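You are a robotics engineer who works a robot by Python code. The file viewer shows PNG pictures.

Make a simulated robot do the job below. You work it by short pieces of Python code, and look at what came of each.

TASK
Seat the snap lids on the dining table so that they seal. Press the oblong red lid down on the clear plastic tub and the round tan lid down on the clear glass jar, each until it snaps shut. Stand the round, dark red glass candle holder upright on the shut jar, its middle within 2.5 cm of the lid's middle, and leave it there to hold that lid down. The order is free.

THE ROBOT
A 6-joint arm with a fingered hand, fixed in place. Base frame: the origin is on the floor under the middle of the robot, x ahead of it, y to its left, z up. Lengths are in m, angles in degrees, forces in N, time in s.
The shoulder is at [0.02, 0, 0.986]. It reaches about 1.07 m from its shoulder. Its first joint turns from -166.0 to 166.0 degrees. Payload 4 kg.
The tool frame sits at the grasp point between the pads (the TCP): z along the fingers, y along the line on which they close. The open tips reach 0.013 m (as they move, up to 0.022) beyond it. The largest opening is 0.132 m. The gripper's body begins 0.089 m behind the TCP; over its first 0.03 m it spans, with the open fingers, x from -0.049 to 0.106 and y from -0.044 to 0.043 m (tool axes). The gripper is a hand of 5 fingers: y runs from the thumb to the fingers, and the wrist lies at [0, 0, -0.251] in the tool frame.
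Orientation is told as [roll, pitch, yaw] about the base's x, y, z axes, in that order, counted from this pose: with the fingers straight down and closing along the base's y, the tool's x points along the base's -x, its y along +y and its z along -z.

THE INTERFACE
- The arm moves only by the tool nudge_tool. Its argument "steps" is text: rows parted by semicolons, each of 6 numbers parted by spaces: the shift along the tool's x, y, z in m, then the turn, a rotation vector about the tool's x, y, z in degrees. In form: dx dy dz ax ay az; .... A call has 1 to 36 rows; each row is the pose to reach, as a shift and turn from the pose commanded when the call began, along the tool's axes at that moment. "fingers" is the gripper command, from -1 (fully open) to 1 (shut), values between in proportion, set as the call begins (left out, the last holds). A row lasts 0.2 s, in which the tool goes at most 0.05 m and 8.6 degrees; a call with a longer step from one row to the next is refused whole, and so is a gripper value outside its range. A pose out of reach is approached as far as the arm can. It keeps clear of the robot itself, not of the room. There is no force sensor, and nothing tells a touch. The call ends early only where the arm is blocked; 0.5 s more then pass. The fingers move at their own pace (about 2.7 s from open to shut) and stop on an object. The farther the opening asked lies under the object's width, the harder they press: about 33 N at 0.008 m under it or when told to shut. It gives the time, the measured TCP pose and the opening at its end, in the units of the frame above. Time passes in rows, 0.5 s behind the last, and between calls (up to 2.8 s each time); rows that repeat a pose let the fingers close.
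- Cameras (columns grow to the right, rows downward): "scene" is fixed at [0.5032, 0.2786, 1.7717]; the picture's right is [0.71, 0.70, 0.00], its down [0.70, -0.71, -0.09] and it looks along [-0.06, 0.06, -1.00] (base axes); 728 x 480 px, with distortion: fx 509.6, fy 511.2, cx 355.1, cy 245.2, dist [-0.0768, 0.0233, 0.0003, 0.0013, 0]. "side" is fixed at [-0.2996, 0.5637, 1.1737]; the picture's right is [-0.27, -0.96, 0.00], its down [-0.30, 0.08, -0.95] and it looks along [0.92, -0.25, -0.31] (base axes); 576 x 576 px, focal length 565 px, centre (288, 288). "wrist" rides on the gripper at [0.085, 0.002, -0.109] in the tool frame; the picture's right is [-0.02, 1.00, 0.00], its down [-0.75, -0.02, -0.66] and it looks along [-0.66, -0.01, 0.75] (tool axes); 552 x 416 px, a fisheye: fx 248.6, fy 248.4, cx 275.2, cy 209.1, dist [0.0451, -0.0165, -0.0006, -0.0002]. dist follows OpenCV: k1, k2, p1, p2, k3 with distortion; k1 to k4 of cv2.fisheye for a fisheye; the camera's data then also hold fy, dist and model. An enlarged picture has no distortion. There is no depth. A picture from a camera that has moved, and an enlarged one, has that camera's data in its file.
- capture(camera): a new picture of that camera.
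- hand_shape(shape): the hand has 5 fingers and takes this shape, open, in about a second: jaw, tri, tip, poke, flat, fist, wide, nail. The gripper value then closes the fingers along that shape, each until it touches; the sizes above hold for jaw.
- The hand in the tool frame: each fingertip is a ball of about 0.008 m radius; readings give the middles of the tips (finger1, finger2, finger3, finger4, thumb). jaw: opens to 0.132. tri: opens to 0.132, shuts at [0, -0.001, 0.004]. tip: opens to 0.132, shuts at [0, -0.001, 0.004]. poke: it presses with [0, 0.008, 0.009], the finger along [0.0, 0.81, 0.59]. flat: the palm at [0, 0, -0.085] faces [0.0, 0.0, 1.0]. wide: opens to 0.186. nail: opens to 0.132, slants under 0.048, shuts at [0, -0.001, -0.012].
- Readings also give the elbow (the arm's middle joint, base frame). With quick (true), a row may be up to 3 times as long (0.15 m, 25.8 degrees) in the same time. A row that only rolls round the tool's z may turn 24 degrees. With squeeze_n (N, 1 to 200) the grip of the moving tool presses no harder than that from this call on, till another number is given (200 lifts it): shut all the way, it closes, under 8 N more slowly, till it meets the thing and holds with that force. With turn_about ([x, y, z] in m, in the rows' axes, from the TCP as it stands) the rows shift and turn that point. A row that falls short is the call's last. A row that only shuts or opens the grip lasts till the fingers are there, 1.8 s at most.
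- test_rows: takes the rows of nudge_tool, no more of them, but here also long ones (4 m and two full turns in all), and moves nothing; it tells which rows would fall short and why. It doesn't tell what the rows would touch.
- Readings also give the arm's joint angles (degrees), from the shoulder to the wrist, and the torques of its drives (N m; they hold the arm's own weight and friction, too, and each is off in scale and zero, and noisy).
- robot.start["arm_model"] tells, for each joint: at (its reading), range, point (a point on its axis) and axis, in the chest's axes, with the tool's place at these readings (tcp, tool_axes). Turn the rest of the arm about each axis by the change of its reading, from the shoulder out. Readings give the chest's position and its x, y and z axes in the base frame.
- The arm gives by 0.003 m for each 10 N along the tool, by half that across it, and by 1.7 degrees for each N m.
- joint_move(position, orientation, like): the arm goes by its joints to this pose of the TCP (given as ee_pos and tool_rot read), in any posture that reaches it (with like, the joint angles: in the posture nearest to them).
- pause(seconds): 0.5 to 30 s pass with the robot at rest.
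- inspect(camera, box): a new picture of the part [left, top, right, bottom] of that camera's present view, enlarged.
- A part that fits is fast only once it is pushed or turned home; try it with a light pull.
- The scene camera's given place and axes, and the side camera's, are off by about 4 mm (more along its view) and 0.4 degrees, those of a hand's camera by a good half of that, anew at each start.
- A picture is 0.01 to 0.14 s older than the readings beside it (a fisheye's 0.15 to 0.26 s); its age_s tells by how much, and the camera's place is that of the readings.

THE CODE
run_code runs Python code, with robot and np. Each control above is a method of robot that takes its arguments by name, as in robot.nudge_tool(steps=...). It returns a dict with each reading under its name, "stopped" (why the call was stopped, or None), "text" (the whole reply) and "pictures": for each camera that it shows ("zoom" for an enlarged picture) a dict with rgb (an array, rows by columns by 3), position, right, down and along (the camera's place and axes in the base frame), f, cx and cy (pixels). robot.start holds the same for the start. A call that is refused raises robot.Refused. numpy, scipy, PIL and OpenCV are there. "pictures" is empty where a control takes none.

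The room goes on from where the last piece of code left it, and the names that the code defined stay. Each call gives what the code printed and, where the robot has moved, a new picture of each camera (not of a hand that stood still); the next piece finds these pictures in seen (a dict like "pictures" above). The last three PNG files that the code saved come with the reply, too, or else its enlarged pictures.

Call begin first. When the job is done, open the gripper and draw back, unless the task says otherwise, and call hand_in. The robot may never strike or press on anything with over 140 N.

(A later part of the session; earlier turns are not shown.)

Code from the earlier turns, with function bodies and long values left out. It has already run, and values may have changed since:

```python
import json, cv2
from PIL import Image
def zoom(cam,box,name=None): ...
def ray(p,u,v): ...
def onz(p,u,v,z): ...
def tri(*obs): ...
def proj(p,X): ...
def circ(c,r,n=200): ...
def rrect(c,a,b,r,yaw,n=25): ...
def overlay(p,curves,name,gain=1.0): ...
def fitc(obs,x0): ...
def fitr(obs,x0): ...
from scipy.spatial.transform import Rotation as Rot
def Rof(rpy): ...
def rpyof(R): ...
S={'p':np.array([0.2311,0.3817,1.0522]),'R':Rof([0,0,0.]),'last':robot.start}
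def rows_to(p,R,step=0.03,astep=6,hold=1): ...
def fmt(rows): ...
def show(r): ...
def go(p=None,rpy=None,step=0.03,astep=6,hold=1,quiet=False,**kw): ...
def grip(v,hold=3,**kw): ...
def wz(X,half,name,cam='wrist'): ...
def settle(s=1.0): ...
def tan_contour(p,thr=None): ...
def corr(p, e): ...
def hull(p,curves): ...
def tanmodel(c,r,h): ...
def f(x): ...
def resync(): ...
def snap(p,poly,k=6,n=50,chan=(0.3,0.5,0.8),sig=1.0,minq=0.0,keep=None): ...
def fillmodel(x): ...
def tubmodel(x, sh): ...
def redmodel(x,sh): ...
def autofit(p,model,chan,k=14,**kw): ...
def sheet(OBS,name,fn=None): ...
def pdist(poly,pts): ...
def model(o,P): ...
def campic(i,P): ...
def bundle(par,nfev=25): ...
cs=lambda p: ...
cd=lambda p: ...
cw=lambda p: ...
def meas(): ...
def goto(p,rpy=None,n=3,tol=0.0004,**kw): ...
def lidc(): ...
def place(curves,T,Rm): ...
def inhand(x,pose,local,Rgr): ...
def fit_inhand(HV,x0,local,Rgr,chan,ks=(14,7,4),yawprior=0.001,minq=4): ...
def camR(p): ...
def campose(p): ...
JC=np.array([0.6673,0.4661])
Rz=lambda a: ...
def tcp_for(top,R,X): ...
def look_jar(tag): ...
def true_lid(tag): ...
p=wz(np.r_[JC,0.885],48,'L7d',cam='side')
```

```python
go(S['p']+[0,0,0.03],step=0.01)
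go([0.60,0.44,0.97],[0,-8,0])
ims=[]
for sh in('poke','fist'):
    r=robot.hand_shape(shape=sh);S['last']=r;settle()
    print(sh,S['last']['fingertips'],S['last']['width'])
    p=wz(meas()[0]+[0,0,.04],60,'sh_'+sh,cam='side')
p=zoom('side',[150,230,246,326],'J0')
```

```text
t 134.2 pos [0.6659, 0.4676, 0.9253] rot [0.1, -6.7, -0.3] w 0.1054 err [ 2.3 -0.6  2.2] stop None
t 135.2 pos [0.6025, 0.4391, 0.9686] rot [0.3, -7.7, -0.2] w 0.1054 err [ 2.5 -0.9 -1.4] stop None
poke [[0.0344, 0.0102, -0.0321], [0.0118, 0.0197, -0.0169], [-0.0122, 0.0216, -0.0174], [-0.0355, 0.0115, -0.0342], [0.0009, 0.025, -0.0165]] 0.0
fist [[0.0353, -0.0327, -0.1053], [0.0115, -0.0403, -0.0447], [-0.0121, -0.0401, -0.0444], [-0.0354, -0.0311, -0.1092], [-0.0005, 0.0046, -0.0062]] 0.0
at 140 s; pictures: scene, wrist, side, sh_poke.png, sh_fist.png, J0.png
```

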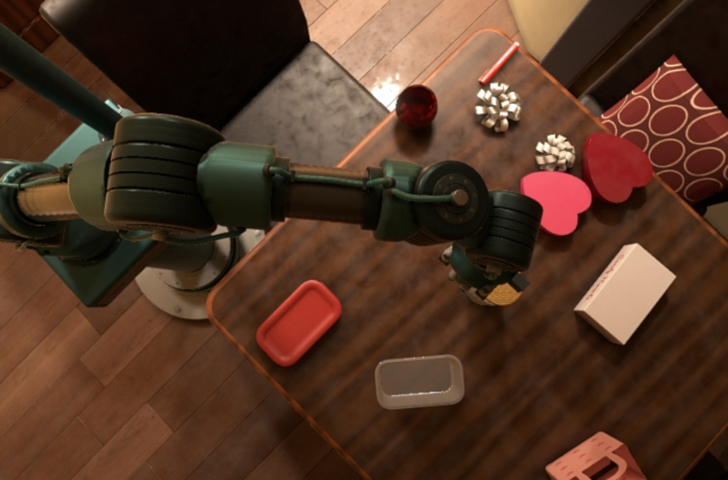

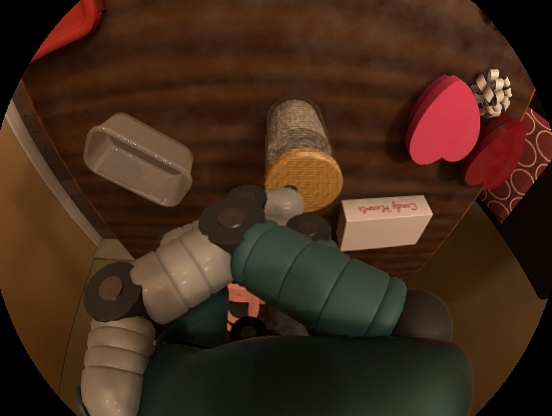

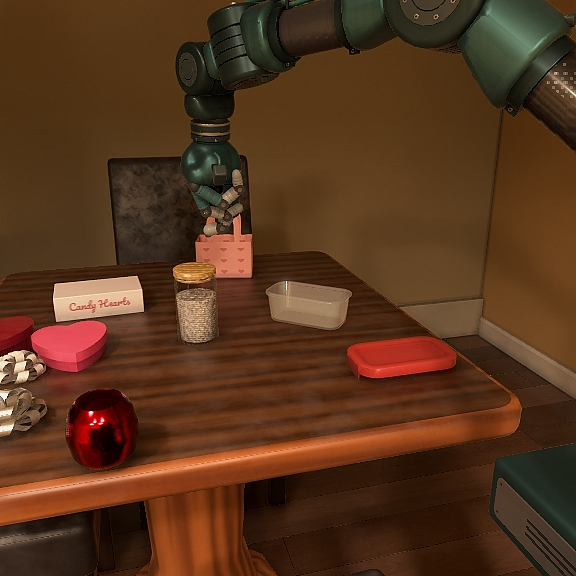

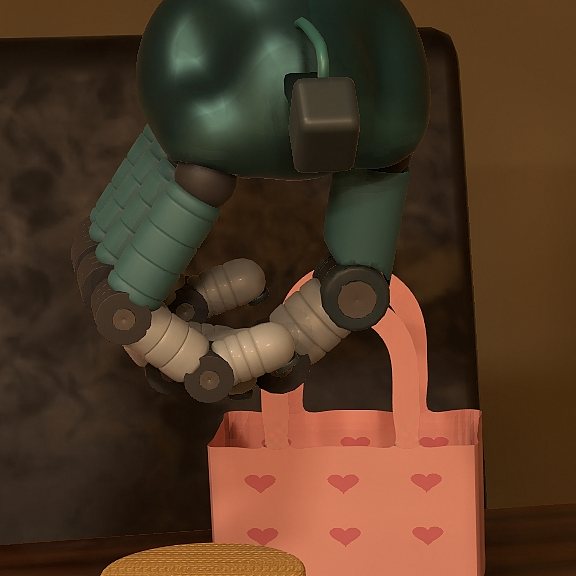

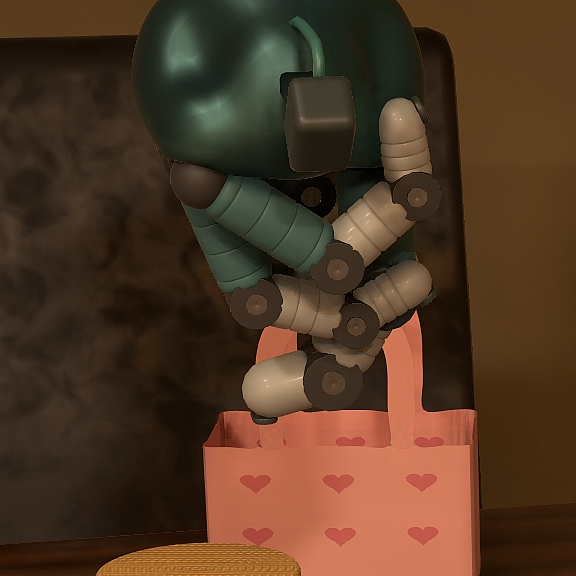

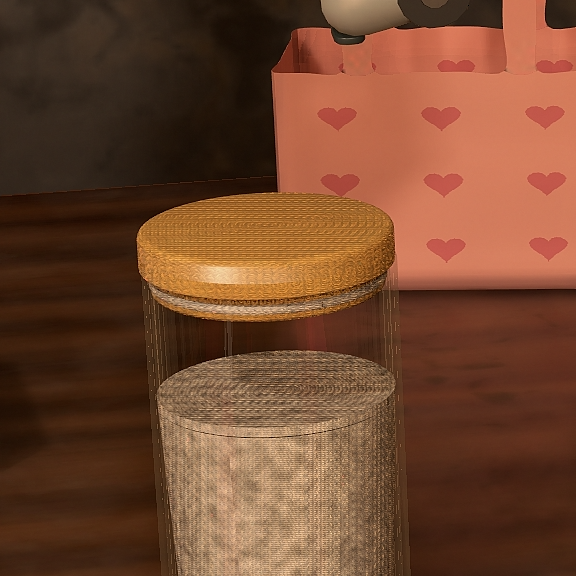

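```python
r=robot.hand_shape(shape='tri');S['last']=r;print(r['fingertips'])
grip(-1,hold=4,squeeze_n=200)
grip(0.95,hold=14)
az=np.radians(35.7)
def lean(yaw,tilt,az): # fingers point outward along az by tilt degrees
    ax=np.array([np.sin(az),-np.cos(az),0])
    return Rot.from_rotvec(ax*np.radians(tilt)).as_matrix()@Rof([0,0,yaw])
RP=lean(0,5,az);print(rpyof(RP),RP[:,2])
ft=np.array(S['last']['fingertips']);print((ft@RP.T))
go([0.60,0.44,0.95],RP);settle()
p=wz(meas()[0]+[0,0,.03],60,'sh_tri',cam='side')
```

```text
[[0.035, 0.0844, 0.0001], [0.0126, -0.0401, -0.0268], [-0.0123, -0.0406, -0.0272], [-0.0347, 0.0846, 0.001], [0.0008, -0.019, 0.0124]]
grip -1 w 0.0579 [[0.0345, 0.1023, -0.0122], [0.0126, -0.0401, -0.0268], [-0.0123, -0.0406, -0.0272], [-0.0346, 0.1026, -0.0123], [0.0008, -0.019, 0.0124]] None
grip 0.95 w 0.0001 [[0.0345, 0.1028, -0.0119], [0.0113, -0.0348, -0.0303], [-0.0124, -0.0354, -0.0302], [-0.0347, 0.1016, -0.0111], [0.0, 0.0014, 0.0002]] None
[ 2.9226 -4.0587 -0.1036] [ 0.0708  0.0509 -0.9962]
[[-0.0354  0.1021  0.0146]
 [-0.0134 -0.0363  0.0276]
 [ 0.0103 -0.0369  0.0292]
 [ 0.0336  0.1008  0.0187]
 [ 0.      0.0014 -0.0001]]
t 152.4 pos [0.6027, 0.4397, 0.9485] rot [2.9, -4.1, -0.1] w 0.0001 err [ 2.7 -0.3 -1.5] stop None
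at 155 s; pictures: scene, wrist, side, sh_tri.png
```

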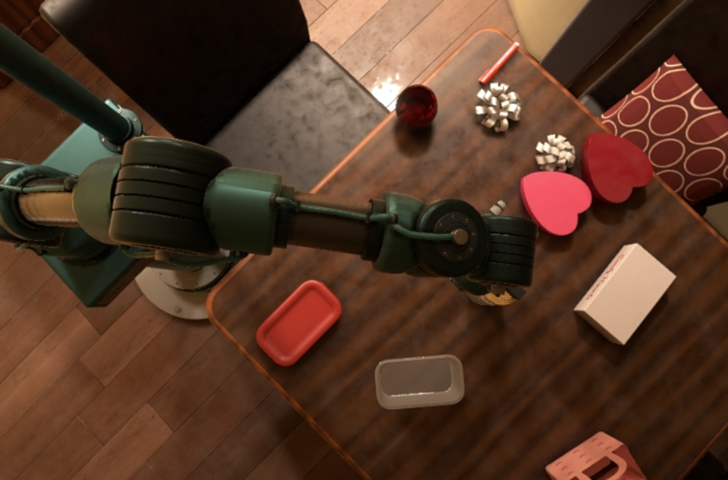

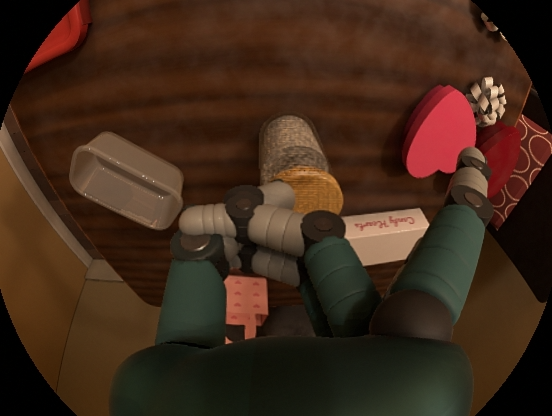

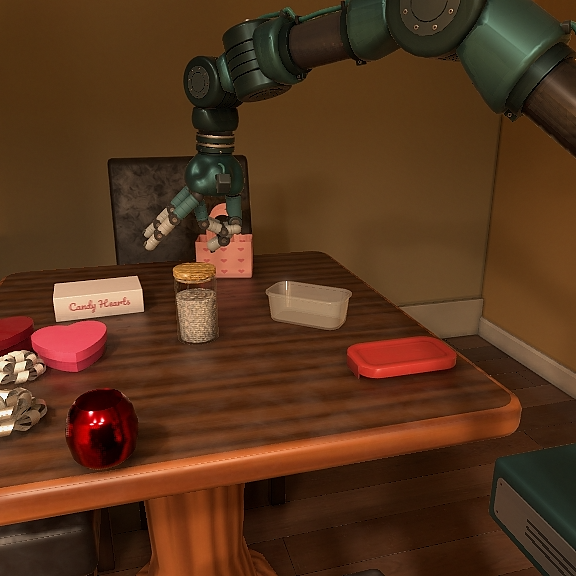

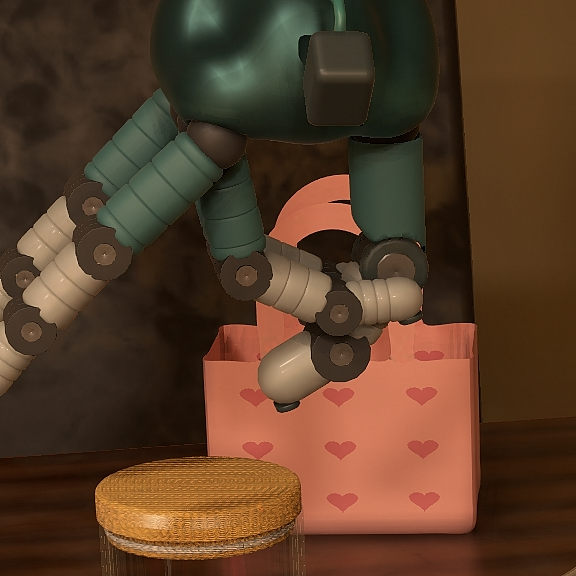

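```python
go([0.45,0.42,1.0],[0,0,0])
def shp(s):
    r=robot.hand_shape(shape=s);S['last']=r;print(s,r['width'],r['fingertips'],r['stopped']);return r
grip(-1,hold=10)
shp('wide');settle(2);print(S['last']['fingertips'])
p=wz(meas()[0]+[0,0,.04],65,'a',cam='side')
```

```text
t 158.9 pos [0.4519, 0.4211, 1.0025] rot [0.1, 0.0, -0.1] w 0.0001 err [1.9 1.1 2.5] stop None
grip -1 w 0.0579 [[0.0345, 0.1028, -0.0119], [0.0126, -0.0398, -0.0247], [-0.0122, -0.0405, -0.0247], [-0.0347, 0.1016, -0.0111], [0.0006, -0.02, 0.0117]] None
wide 0.1064 [[0.0348, 0.1021, -0.0128], [0.0117, -0.0451, -0.0263], [-0.0118, -0.0452, -0.026], [-0.0348, 0.0996, -0.0085], [0.0, -0.0231, 0.0104]] None
[[0.0344, 0.1025, -0.0123], [0.0117, -0.0451, -0.0263], [-0.0118, -0.0452, -0.026], [-0.035, 0.0978, -0.0082], [0.0, -0.0231, 0.0104]]
at 171 s; pictures: scene, wrist, side, a.png
```

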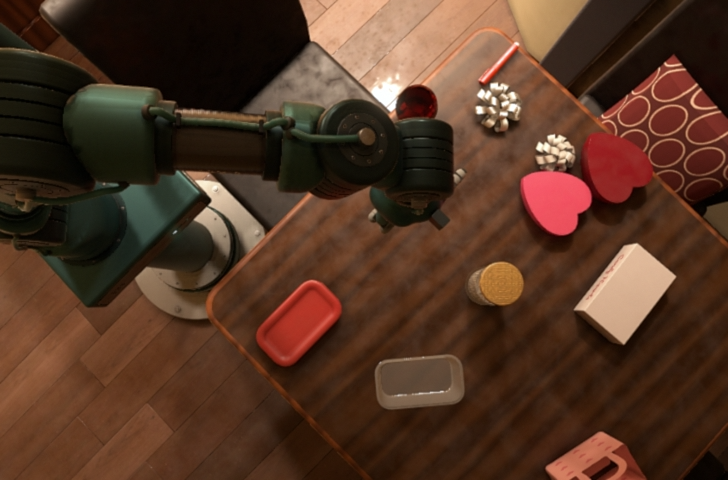

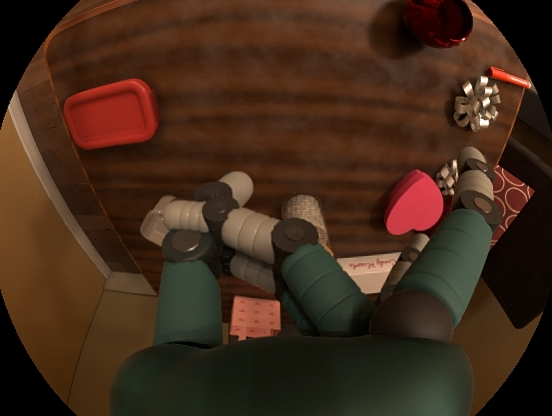

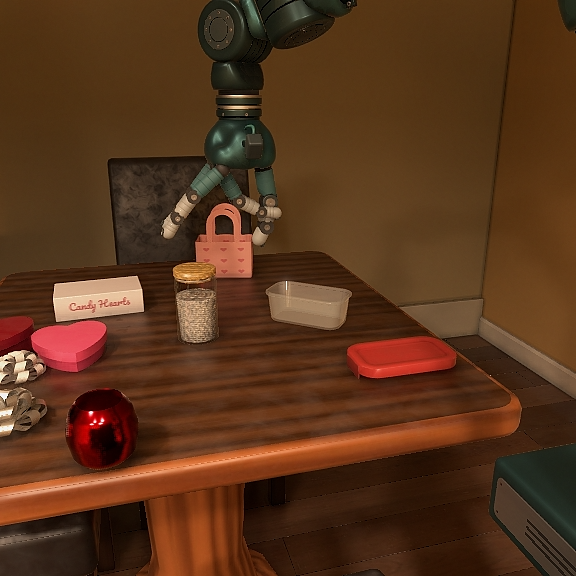

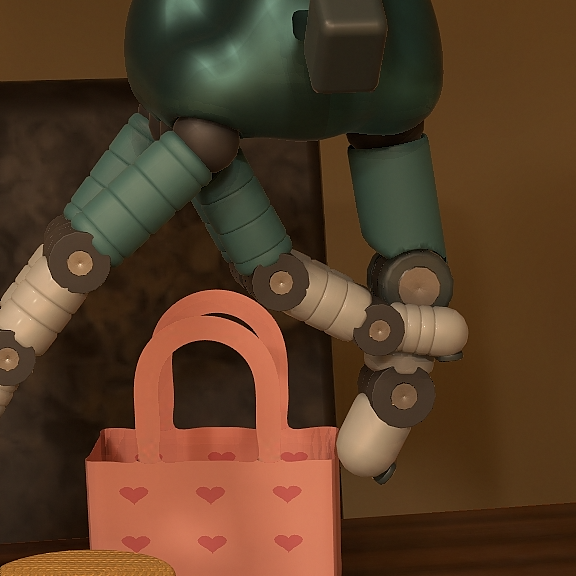

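```python
shp('flat');settle(2);print(S['last']['fingertips'])
p=wz(meas()[0]+[0,0,.04],65,'a',cam='side')
```

```text
flat 0.0 [[0.035, 0.016, 0.0153], [0.0122, -0.03, -0.0085], [-0.0125, -0.0305, -0.0058], [-0.0352, 0.0185, 0.0149], [0.0, -0.0082, 0.0123]] None
[[0.0355, 0.0091, 0.0144], [0.0124, -0.0293, -0.0055], [-0.0114, -0.0292, -0.0047], [-0.0353, 0.0087, 0.0137], [-0.0003, -0.0063, 0.0122]]
at 176 s; pictures: scene, wrist, side, a.png
```

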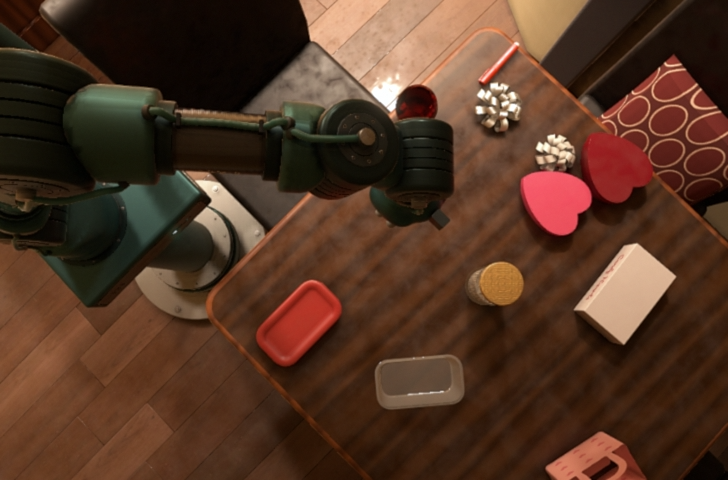

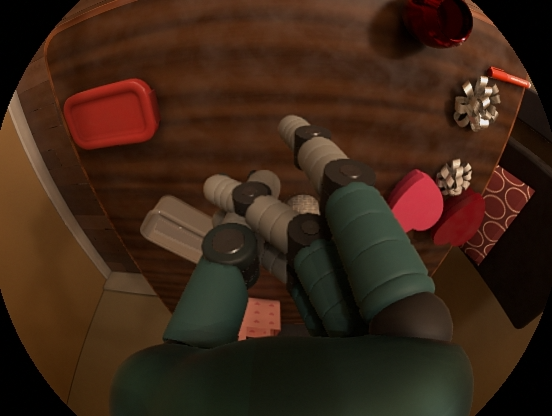

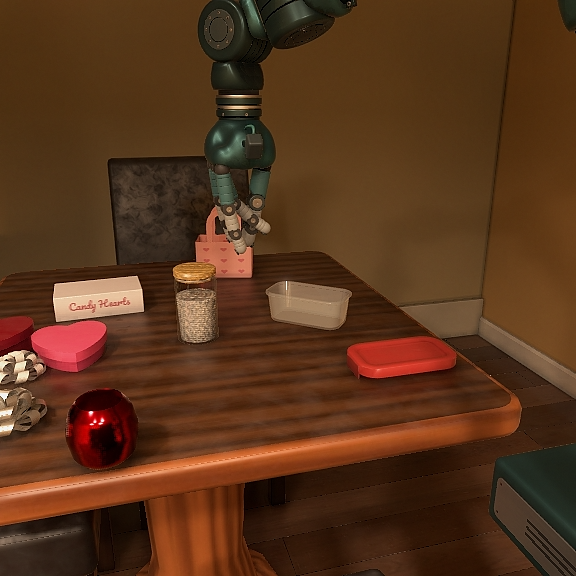

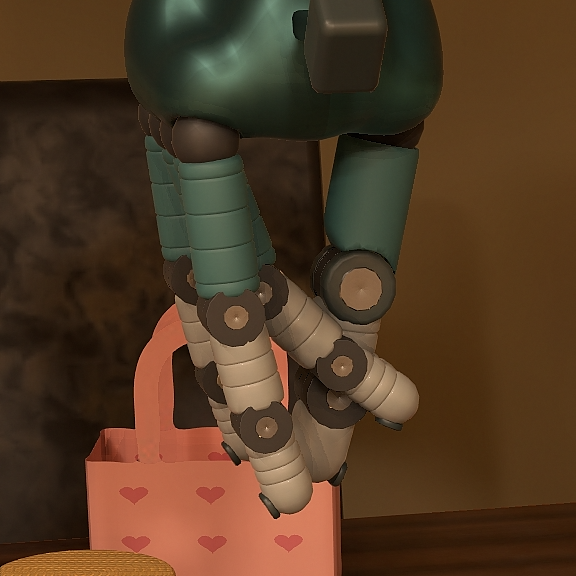

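```python
shp('fist');settle(2);print(S['last']['fingertips'])
p=wz(meas()[0]+[0,0,.04],65,'a',cam='side')
shp('poke');settle(2);print(S['last']['fingertips'])
p=wz(meas()[0]+[0,0,.04],65,'b',cam='side')
```

```text
fist 0.0 [[0.0344, -0.0313, -0.1058], [0.0119, -0.0416, -0.0492], [-0.0116, -0.0412, -0.0494], [-0.0346, -0.0312, -0.11], [-0.001, 0.0035, -0.002]] None
[[0.0344, -0.0313, -0.1058], [0.0119, -0.0416, -0.0492], [-0.0116, -0.0412, -0.0494], [-0.0346, -0.0312, -0.11], [0.0004, 0.0056, -0.0058]]
poke 0.0 [[0.0353, 0.0086, -0.0315], [0.012, -0.0149, -0.0379], [-0.0123, -0.0154, -0.038], [-0.0351, 0.0097, -0.0316], [-0.0007, 0.0412, -0.0222]] None
[[0.0349, 0.0109, -0.0337], [0.0124, -0.0141, -0.0397], [-0.0124, -0.0138, -0.0397], [-0.0357, 0.0111, -0.0331], [0.0003, 0.0423, -0.0242]]
at 182 s; pictures: scene, wrist, side, a.png, b.png
```

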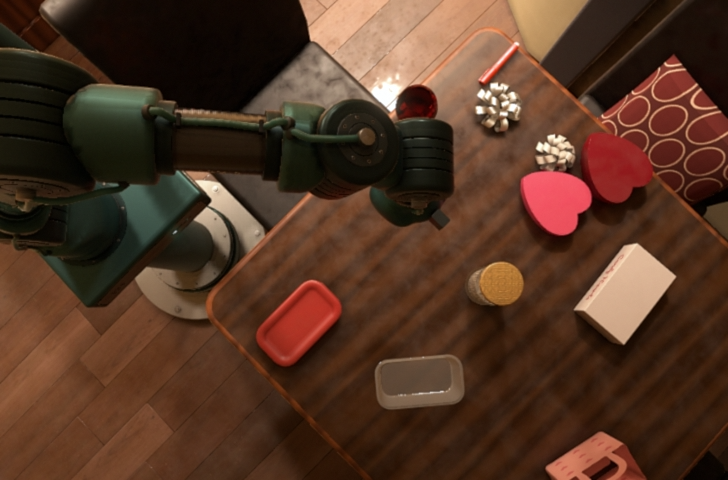

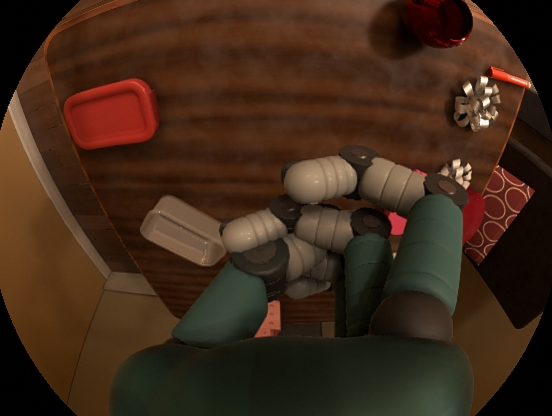

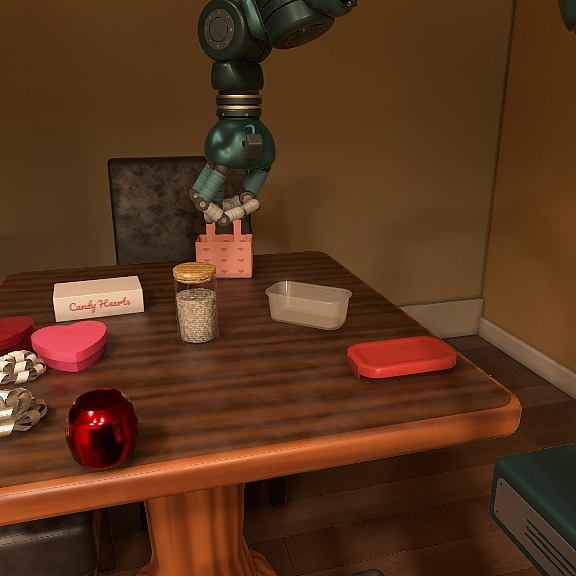

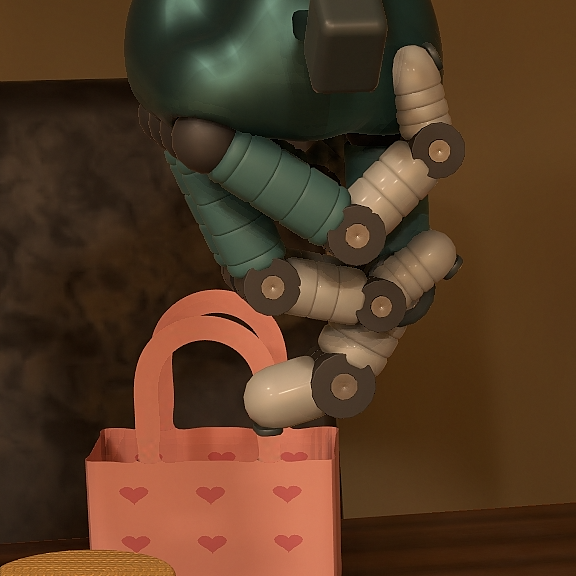

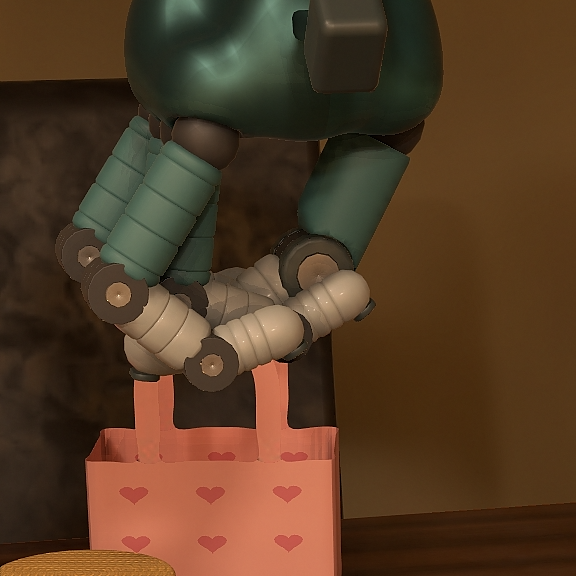

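```python
def tips(): 
    f=np.array(S['last']['fingertips']);print('  f2',f[1,1:],'f3',f[2,1:],'th',f[4,1:],'f1',f[0,1:],'t',S['last']['t'])
shp('flat')
for i in range(5):
    settle(4);tips()
p=wz(meas()[0]+[0,0,.03],45,'a',cam='side')
```

```text
flat 0.126 [[0.0351, 0.0096, 0.0141], [0.012, -0.0193, 0.002], [-0.0123, -0.0191, 0.0013], [-0.0352, 0.0105, 0.0137], [0.0005, 0.0199, -0.0001]] None
  f2 [-0.0198  0.0016] f3 [-0.0204  0.002 ] th [0.0186 0.0031] f1 [0.0089 0.0141] t 187.3
  f2 [-0.0198  0.0016] f3 [-0.0204  0.002 ] th [0.0186 0.0031] f1 [0.0089 0.0141] t 191.3
  f2 [-0.0198  0.0016] f3 [-0.0204  0.002 ] th [0.0186 0.0031] f1 [0.0089 0.0141] t 195.3
  f2 [-0.0198  0.0016] f3 [-0.0204  0.002 ] th [0.0186 0.0031] f1 [0.0089 0.0141] t 199.3
  f2 [-0.0198  0.0016] f3 [-0.0204  0.002 ] th [0.0186 0.0031] f1 [0.0089 0.0141] t 203.3
at 203 s; pictures: scene, wrist, side, a.png
```

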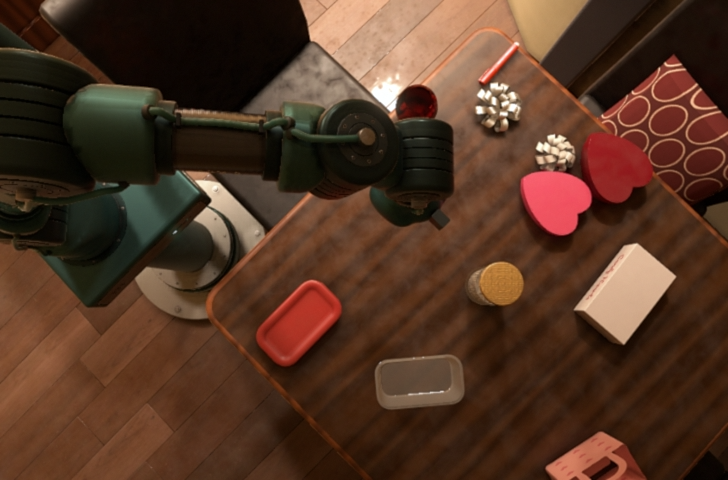

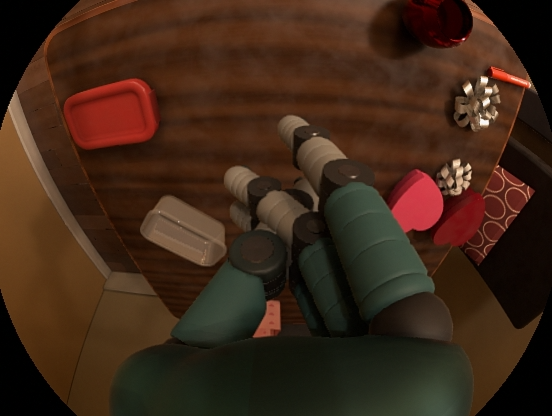

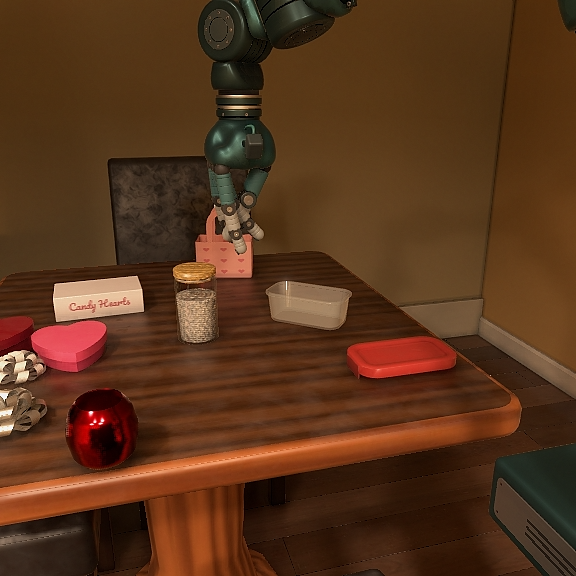

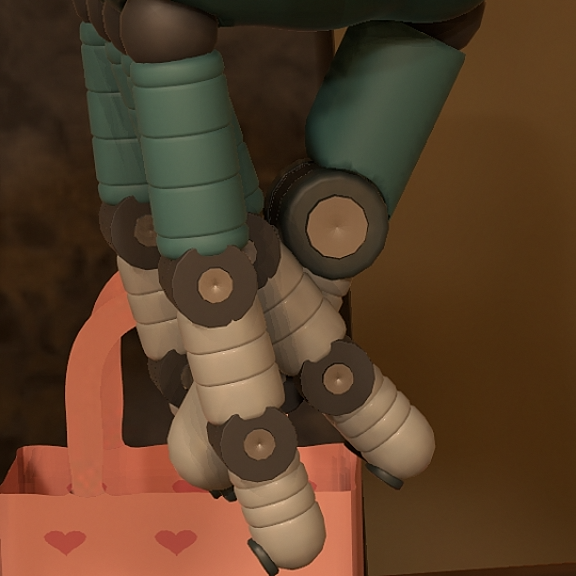

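```python
def free():
    f=np.array(S['last']['fingertips']);return f[1,1]>f[4,1]+0.03 and f[2,1]>f[4,1]+0.03
for s_ in['wide','nail','jaw','wide']:
    r=robot.hand_shape(shape=s_);S['last']=r;print(s_);tips();settle(2);tips()
    if free():break
p=wz(meas()[0]+[0,0,.03],55,'a',cam='side')
```

```text
wide
  f2 [-0.0211  0.0003] f3 [-0.0203 -0.0005] th [ 0.0215 -0.004 ] f1 [ 0.0968 -0.0075] t 204.2
  f2 [-0.0253 -0.0023] f3 [-0.026  -0.0024] th [ 0.0153 -0.0019] f1 [ 0.1022 -0.013 ] t 206.6
nail
  f2 [-0.024  -0.0026] f3 [-0.0237 -0.0031] th [ 0.0159 -0.0009] f1 [ 0.1044 -0.0131] t 207.8
  f2 [-0.024  -0.0023] f3 [-0.0237 -0.0031] th [ 0.0168 -0.0004] f1 [ 0.1029 -0.0114] t 210.1
jaw
  f2 [-0.0244 -0.0033] f3 [-0.0237 -0.0031] th [ 0.0168 -0.0004] f1 [0.075  0.0063] t 211.3
  f2 [-0.0244 -0.0033] f3 [-0.0237 -0.0031] th [ 0.0168 -0.0004] f1 [0.075  0.0063] t 213.6
wide
  f2 [-0.0241 -0.002 ] f3 [-0.0241 -0.002 ] th [ 0.0159 -0.0021] f1 [ 0.1009 -0.0115] t 214.9
  f2 [-0.0254 -0.0018] f3 [-0.0255 -0.0014] th [ 0.0149 -0.0017] f1 [ 0.1021 -0.0126] t 217.2
at 218 s; pictures: scene, wrist, side, a.png
```

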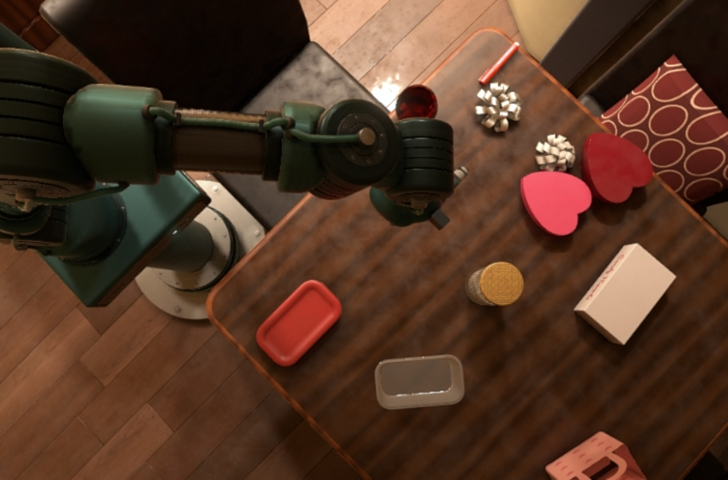

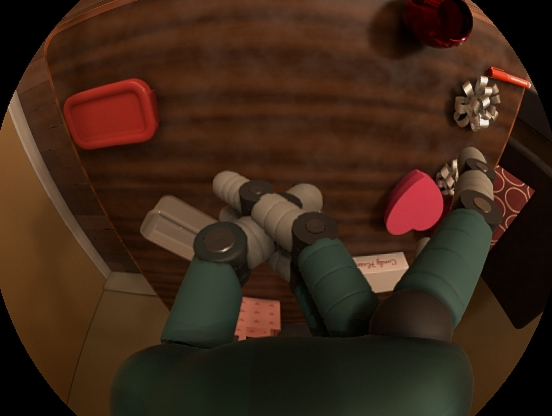

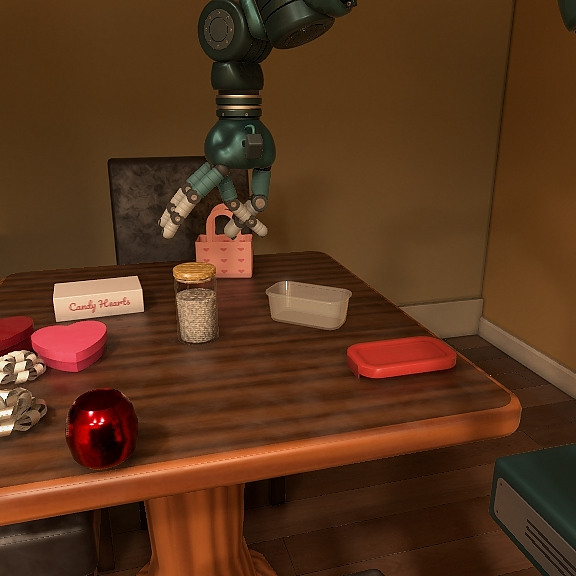

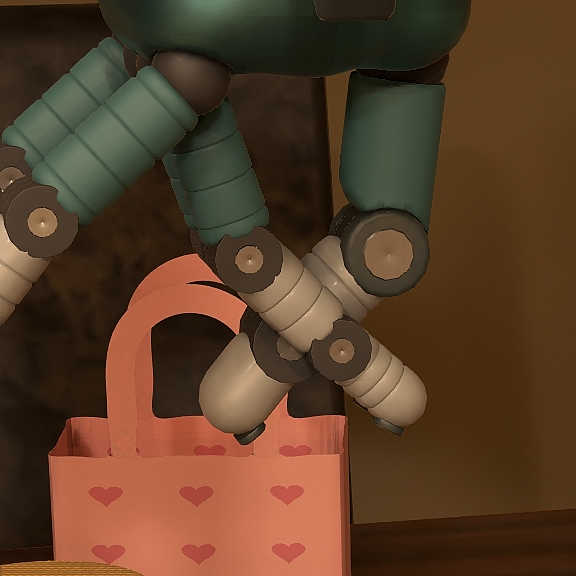

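```python
ims=[]
def snapimg():
    p=wz(meas()[0]+[0,0,.035],50,None,cam='side');ims.append(cv2.resize(p['rgb'],(330,330)))
def montage(n=4):
    L=list(ims)
    while len(L)%n:L.append(L[0]*0)
    Image.fromarray(np.vstack([np.hstack(L[i:i+n]) for i in range(0,len(L),n)])).save('m.png')
for s_ in['poke','wide','poke','wide']:
    r=robot.hand_shape(shape=s_);S['last']=r;print(s_);tips();settle(2);tips();snapimg()
    if free():break
montage()
```

```text
poke
  f2 [-0.0126 -0.0349] f3 [-0.0128 -0.034 ] th [ 0.0388 -0.018 ] f1 [ 0.0093 -0.0301] t 222.1
  f2 [-0.0123 -0.0353] f3 [-0.0129 -0.0348] th [ 0.0398 -0.0191] f1 [ 0.0115 -0.0331] t 224.1
wide
  f2 [-0.0202 -0.0019] f3 [-0.0211 -0.0019] th [ 0.0245 -0.0081] f1 [ 0.0992 -0.0107] t 224.9
  f2 [-0.0209 -0.0013] f3 [-0.0212 -0.0007] th [ 0.0246 -0.0065] f1 [ 0.1012 -0.012 ] t 227.3
poke
  f2 [-0.013  -0.0355] f3 [-0.0128 -0.0343] th [ 0.0386 -0.0184] f1 [ 0.0088 -0.0323] t 230.2
  f2 [-0.013  -0.0355] f3 [-0.0128 -0.0343] th [ 0.0405 -0.0186] f1 [ 0.011  -0.0329] t 232.2
wide
  f2 [-0.0214 -0.0024] f3 [-0.0211 -0.0012] th [ 0.0249 -0.0081] f1 [ 0.0995 -0.0106] t 233.1
  f2 [-0.0231 -0.0023] f3 [-0.0224 -0.0018] th [ 0.0207 -0.006 ] f1 [ 0.1025 -0.0119] t 235.4
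at 237 s; pictures: scene, wrist, side, m.png
```

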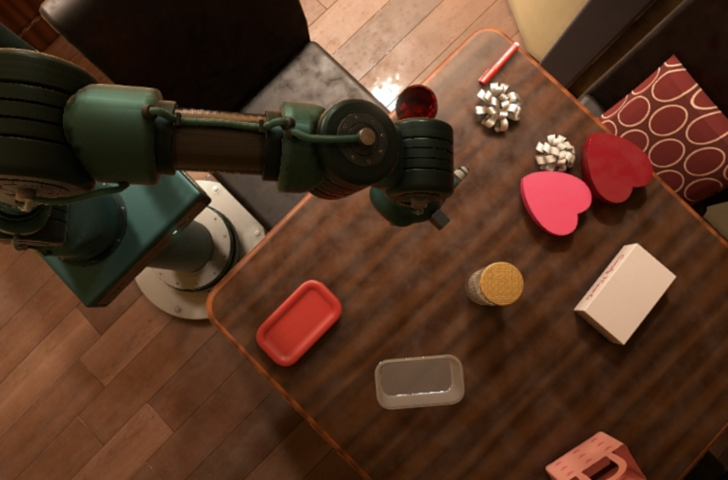

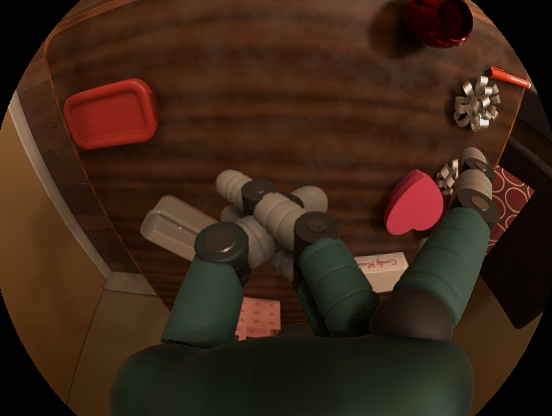

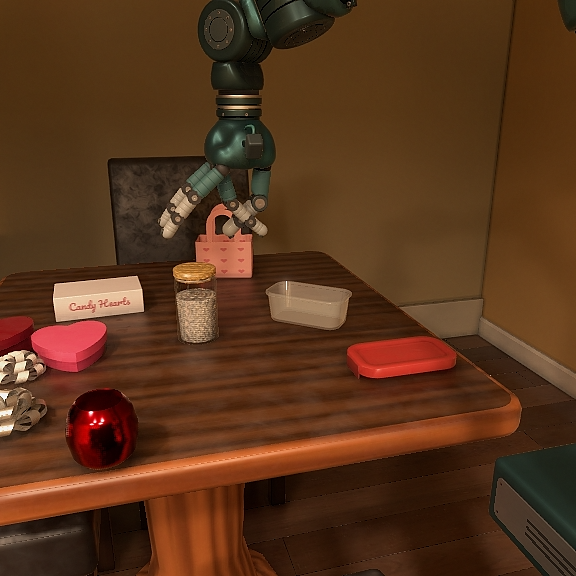

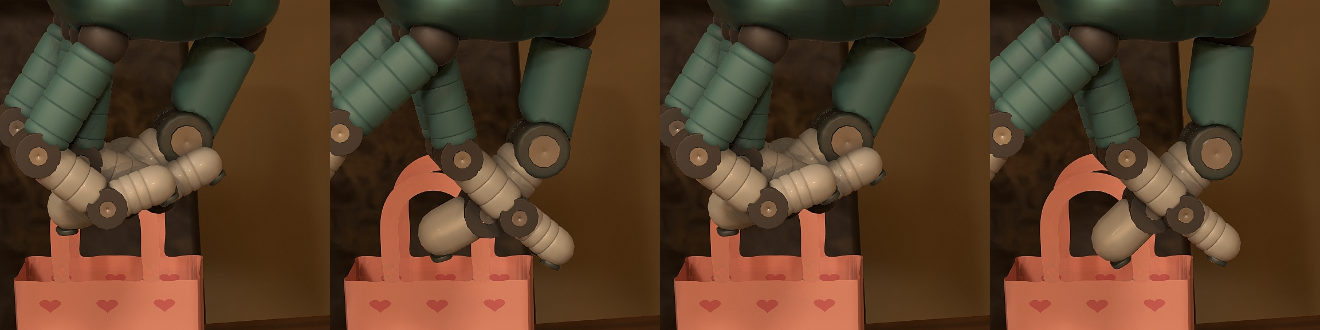

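```python
import datetime;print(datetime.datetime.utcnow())
ims=[]
for s_ in['fist','wide','fist','tip','fist','nail','fist','jaw']:
    r=robot.hand_shape(shape=s_);S['last']=r;print(s_);tips();settle(2);tips();snapimg()
    if free():break
montage();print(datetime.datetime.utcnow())
```

```text
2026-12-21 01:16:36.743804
fist
  f2 [-0.0337 -0.043 ] f3 [-0.0341 -0.0438] th [ 0.0303 -0.0199] f1 [-0.0318 -0.1049] t 240.2
  f2 [-0.0337 -0.043 ] f3 [-0.0341 -0.0438] th [ 0.0303 -0.023 ] f1 [-0.0318 -0.1049] t 242.2
wide
  f2 [-0.0291 -0.0068] f3 [-0.028  -0.0061] th [ 0.0229 -0.0077] f1 [0.082  0.0005] t 243.2
  f2 [-0.0272 -0.0035] f3 [-0.0281 -0.0039] th [ 0.021 -0.006] f1 [ 0.102  -0.0132] t 245.5
fist
  f2 [-0.0357 -0.0472] f3 [-0.0358 -0.0476] th [ 0.0319 -0.021 ] f1 [-0.0318 -0.1044] t 248.4
  f2 [-0.0347 -0.0482] f3 [-0.0351 -0.0485] th [ 0.0321 -0.0247] f1 [-0.0318 -0.1044] t 250.4
tip
  f2 [-0.029  -0.0096] f3 [-0.0292 -0.0067] th [ 0.0223 -0.0047] f1 [0.0848 0.0015] t 251.3
  f2 [-0.0289 -0.0069] f3 [-0.0296 -0.0096] th [ 0.0223 -0.0047] f1 [ 0.0983 -0.0075] t 253.6
fist
  f2 [-0.0327 -0.0541] f3 [-0.0331 -0.0565] th [ 0.0353 -0.0233] f1 [-0.0328 -0.1044] t 256.5
  f2 [-0.0322 -0.0558] f3 [-0.0308 -0.0568] th [ 0.0354 -0.0277] f1 [-0.0328 -0.1044] t 258.5
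nail
  f2 [-0.0319 -0.0106] f3 [-0.0319 -0.0093] th [ 0.0217 -0.003 ] f1 [0.0843 0.0015] t 259.4
  f2 [-0.0318 -0.0085] f3 [-0.0319 -0.0093] th [ 0.0199 -0.0028] f1 [ 0.101  -0.0113] t 261.7
fist
  f2 [-0.034  -0.0609] f3 [-0.031  -0.0631] th [ 0.035  -0.0226] f1 [-0.0339 -0.1056] t 264.6
  f2 [-0.0324 -0.0627] f3 [-0.0323 -0.0639] th [ 0.034 -0.024] f1 [-0.0339 -0.1056] t 266.6
jaw
  f2 [-0.0359 -0.0122] f3 [-0.0365 -0.0144] th [ 0.0209 -0.0029] f1 [0.0537 0.0107] t 267.5
  f2 [-0.0359 -0.0122] f3 [-0.0357 -0.0124] th [ 0.0192 -0.0008] f1 [0.0748 0.0049] t 269.8
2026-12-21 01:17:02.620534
at 271 s; pictures: scene, wrist, side, m.png
```

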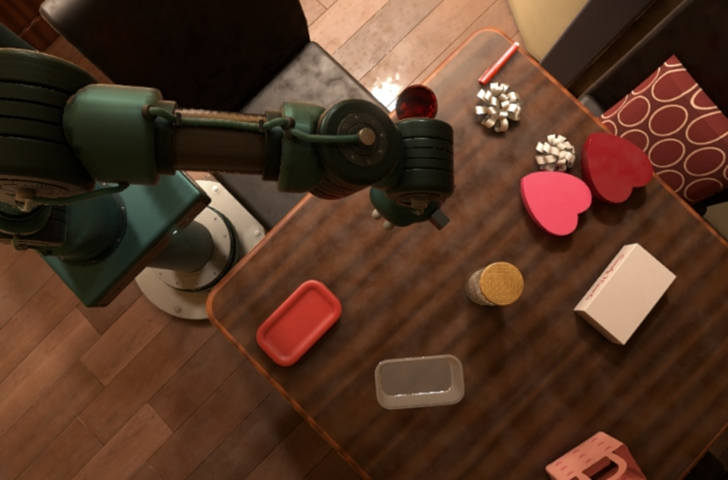

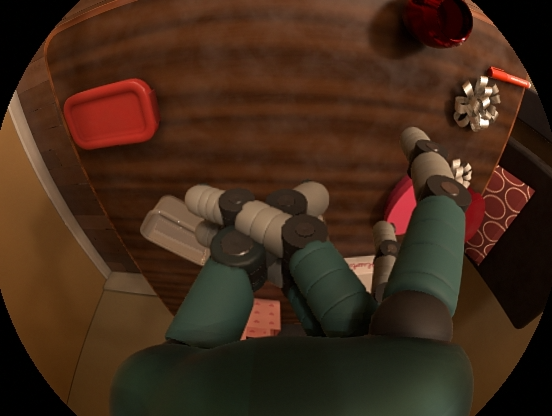

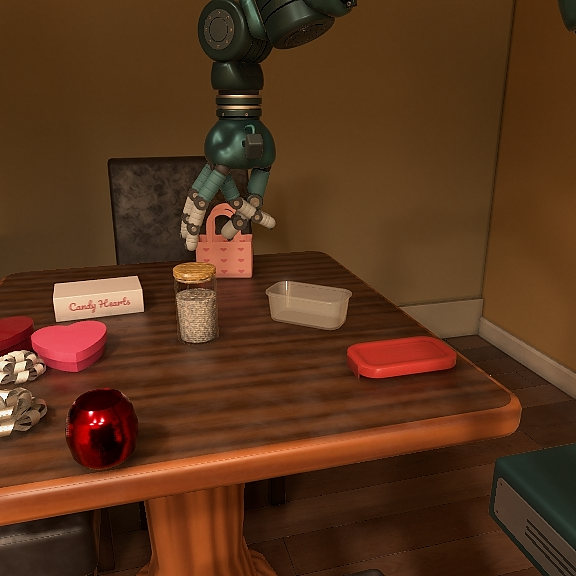

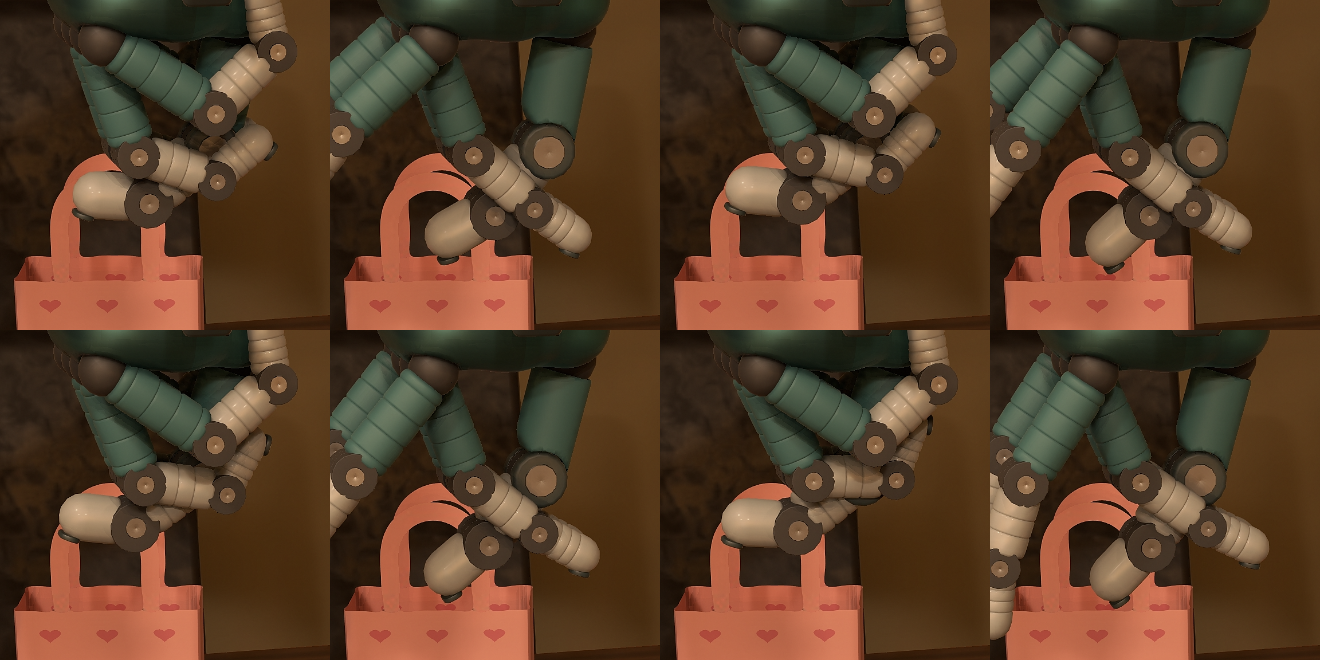

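```python
ims=[]
shp('wide')
for i in range(4):
    settle(30);tips();snapimg()
    if free():break
montage(); print(S['last']['text'])
```

```text
wide 0.0346 [[0.0358, 0.1012, -0.0115], [0.012, -0.0349, -0.0096], [-0.0121, -0.0351, -0.0105], [-0.0356, 0.1023, -0.0118], [-0.0005, 0.0189, -0.002]] None
  f2 [-0.0357 -0.0096] f3 [-0.0367 -0.0092] th [ 0.0173 -0.0019] f1 [ 0.1017 -0.0134] t 304.3
  f2 [-0.0348 -0.0092] f3 [-0.0367 -0.0092] th [ 0.0173 -0.001 ] f1 [ 0.1017 -0.0134] t 335.6
  f2 [-0.0348 -0.0092] f3 [-0.0367 -0.0092] th [ 0.0173 -0.001 ] f1 [ 0.1017 -0.0134] t 366.9
  f2 [-0.0348 -0.0092] f3 [-0.0367 -0.0092] th [ 0.0164 -0.0012] f1 [ 0.1017 -0.0134] t 398.1
t: 398.1
ee_pos: [0.4521, 0.4211, 1.0024]
tool_rot: [0.1, 0.1, -0.2]
width: 0.0346
shape: wide
fingertips: [[0.0352, 0.1017, -0.0134], [0.0123, -0.0348, -0.0092], [-0.012, -0.0367, -0.0092], [-0.0355, 0.1025, -0.013], [0.0001, 0.0164, -0.0012]]
joint angles: [-44.2, 29.5, 0.0, 84.3, -0.1, 66.3, -45.6]
joint torques: [0.37, -25.6, 1.02, -9.06, 0.01, 0.01, 0.12]
elbow: [0.2081, 0.1803, 1.3603]
chest position: [0.0003, 0.0009, 0.9851]
chest axes: [[1.0, 0.0, 0.0], [0.0, 1.0, 0.0], [0.0, 0.0, 1.0]]
at 399 s; pictures: scene, wrist, side, m.png
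```

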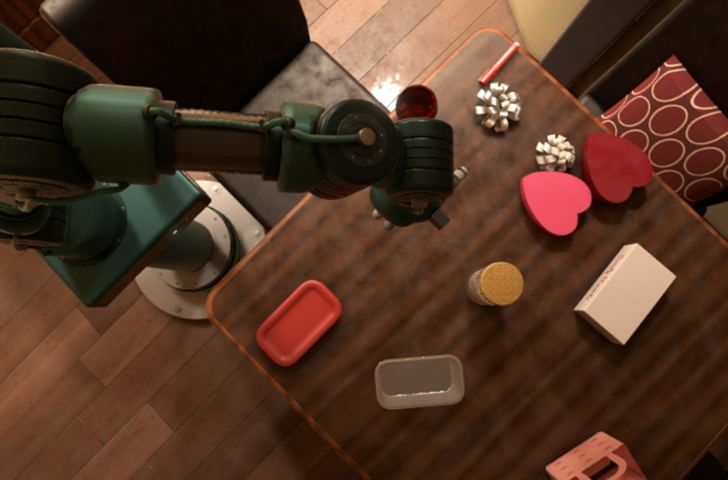

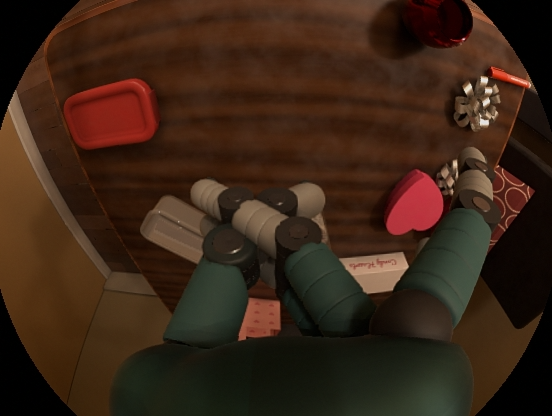

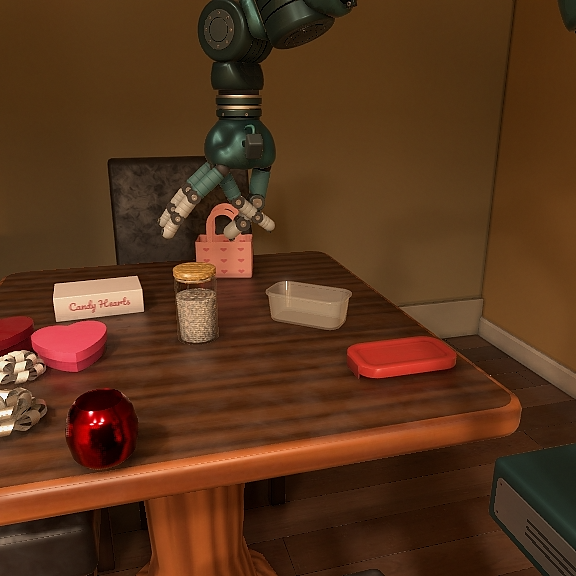

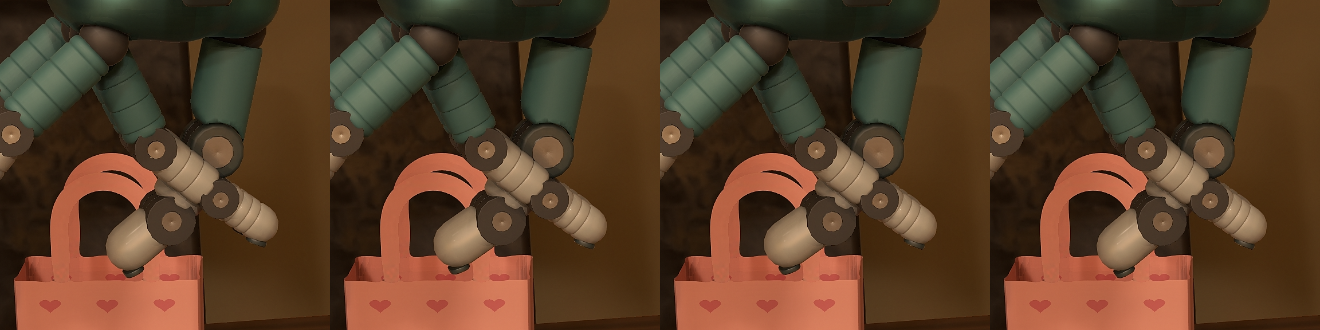

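```python
def ov():
    f=np.array(S['last']['fingertips']);m=(f[1]+f[2])/2;return m[1:].round(4),f[4,1:].round(4),round(float(np.linalg.norm(m[1:]-f[4,1:])),4)
def H(s_):
    r=robot.hand_shape(shape=s_);S['last']=r;return r
ims=[]
for i in range(16):
    H('poke');a=ov();H('wide');print(i,a,ov(),S['last']['t'])
    if i%4==3:settle(1);snapimg()
    if free():break
montage()
```

```text
0 (array([-0.0205, -0.047 ]), array([ 0.0409, -0.0203]), 0.067) (array([-0.0228, -0.0028]), array([ 0.0254, -0.0086]), 0.0486) 403.9
1 (array([-0.0151, -0.0393]), array([ 0.0405, -0.021 ]), 0.0585) (array([-0.021 , -0.0009]), array([ 0.0252, -0.007 ]), 0.0466) 406.7
2 (array([-0.0139, -0.0387]), array([ 0.0403, -0.0208]), 0.0571) (array([-0.0208, -0.0009]), array([ 0.0264, -0.0092]), 0.0479) 409.5
3 (array([-0.0134, -0.0388]), array([ 0.0409, -0.0214]), 0.057) (array([-0.0207, -0.0014]), array([ 0.0269, -0.0104]), 0.0484) 412.4
4 (array([-0.0138, -0.0371]), array([ 0.0405, -0.0202]), 0.0568) (array([-0.0199, -0.0006]), array([ 0.0263, -0.0093]), 0.047) 417.4
5 (array([-0.0138, -0.0374]), array([ 0.0397, -0.0186]), 0.0568) (array([-0.0204, -0.0004]), array([ 0.0262, -0.0092]), 0.0474) 420.3
6 (array([-0.0136, -0.0373]), array([ 0.04  , -0.0206]), 0.0562) (array([-0.0198, -0.0008]), array([ 0.0271, -0.0098]), 0.0478) 423.1
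7 (array([-0.014 , -0.0368]), array([ 0.0401, -0.0197]), 0.0568) (array([-0.0208, -0.0011]), array([ 0.0275, -0.009 ]), 0.049) 425.9
8 (array([-0.0136, -0.0374]), array([ 0.0397, -0.0206]), 0.0559) (array([-0.0207, -0.002 ]), array([ 0.0283, -0.0097]), 0.0496) 431.0
9 (array([-0.0144, -0.0372]), array([ 0.0403, -0.0182]), 0.0579) (array([-0.0203, -0.001 ]), array([ 0.0257, -0.0093]), 0.0468) 433.8
10 (array([-0.014, -0.037]), array([ 0.04  , -0.0189]), 0.057) (array([-0.0194, -0.002 ]), array([ 0.0268, -0.0099]), 0.0469) 436.6
11 (array([-0.014 , -0.0372]), array([ 0.0398, -0.0194]), 0.0566) (array([-0.021 , -0.0016]), array([ 0.0251, -0.0084]), 0.0465) 439.5
12 (array([-0.014 , -0.0367]), array([ 0.0393, -0.0188]), 0.0562) (array([-0.02  , -0.0008]), array([ 0.0265, -0.0098]), 0.0474) 444.6
13 (array([-0.0142, -0.037 ]), array([ 0.0398, -0.0193]), 0.0569) (array([-0.02  , -0.0004]), array([ 0.0258, -0.0097]), 0.0467) 447.4
14 (array([-0.0132, -0.0369]), array([ 0.0399, -0.0189]), 0.0561) (array([-0.0196, -0.0006]), array([ 0.0276, -0.0102]), 0.0482) 450.2
15 (array([-0.0127, -0.0368]), array([ 0.0397, -0.0195]), 0.0552) (array([-0.0202, -0.0012]), array([ 0.0262, -0.0091]), 0.0471) 453.1
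at 456 s; pictures: scene, wrist, side, m.png
```

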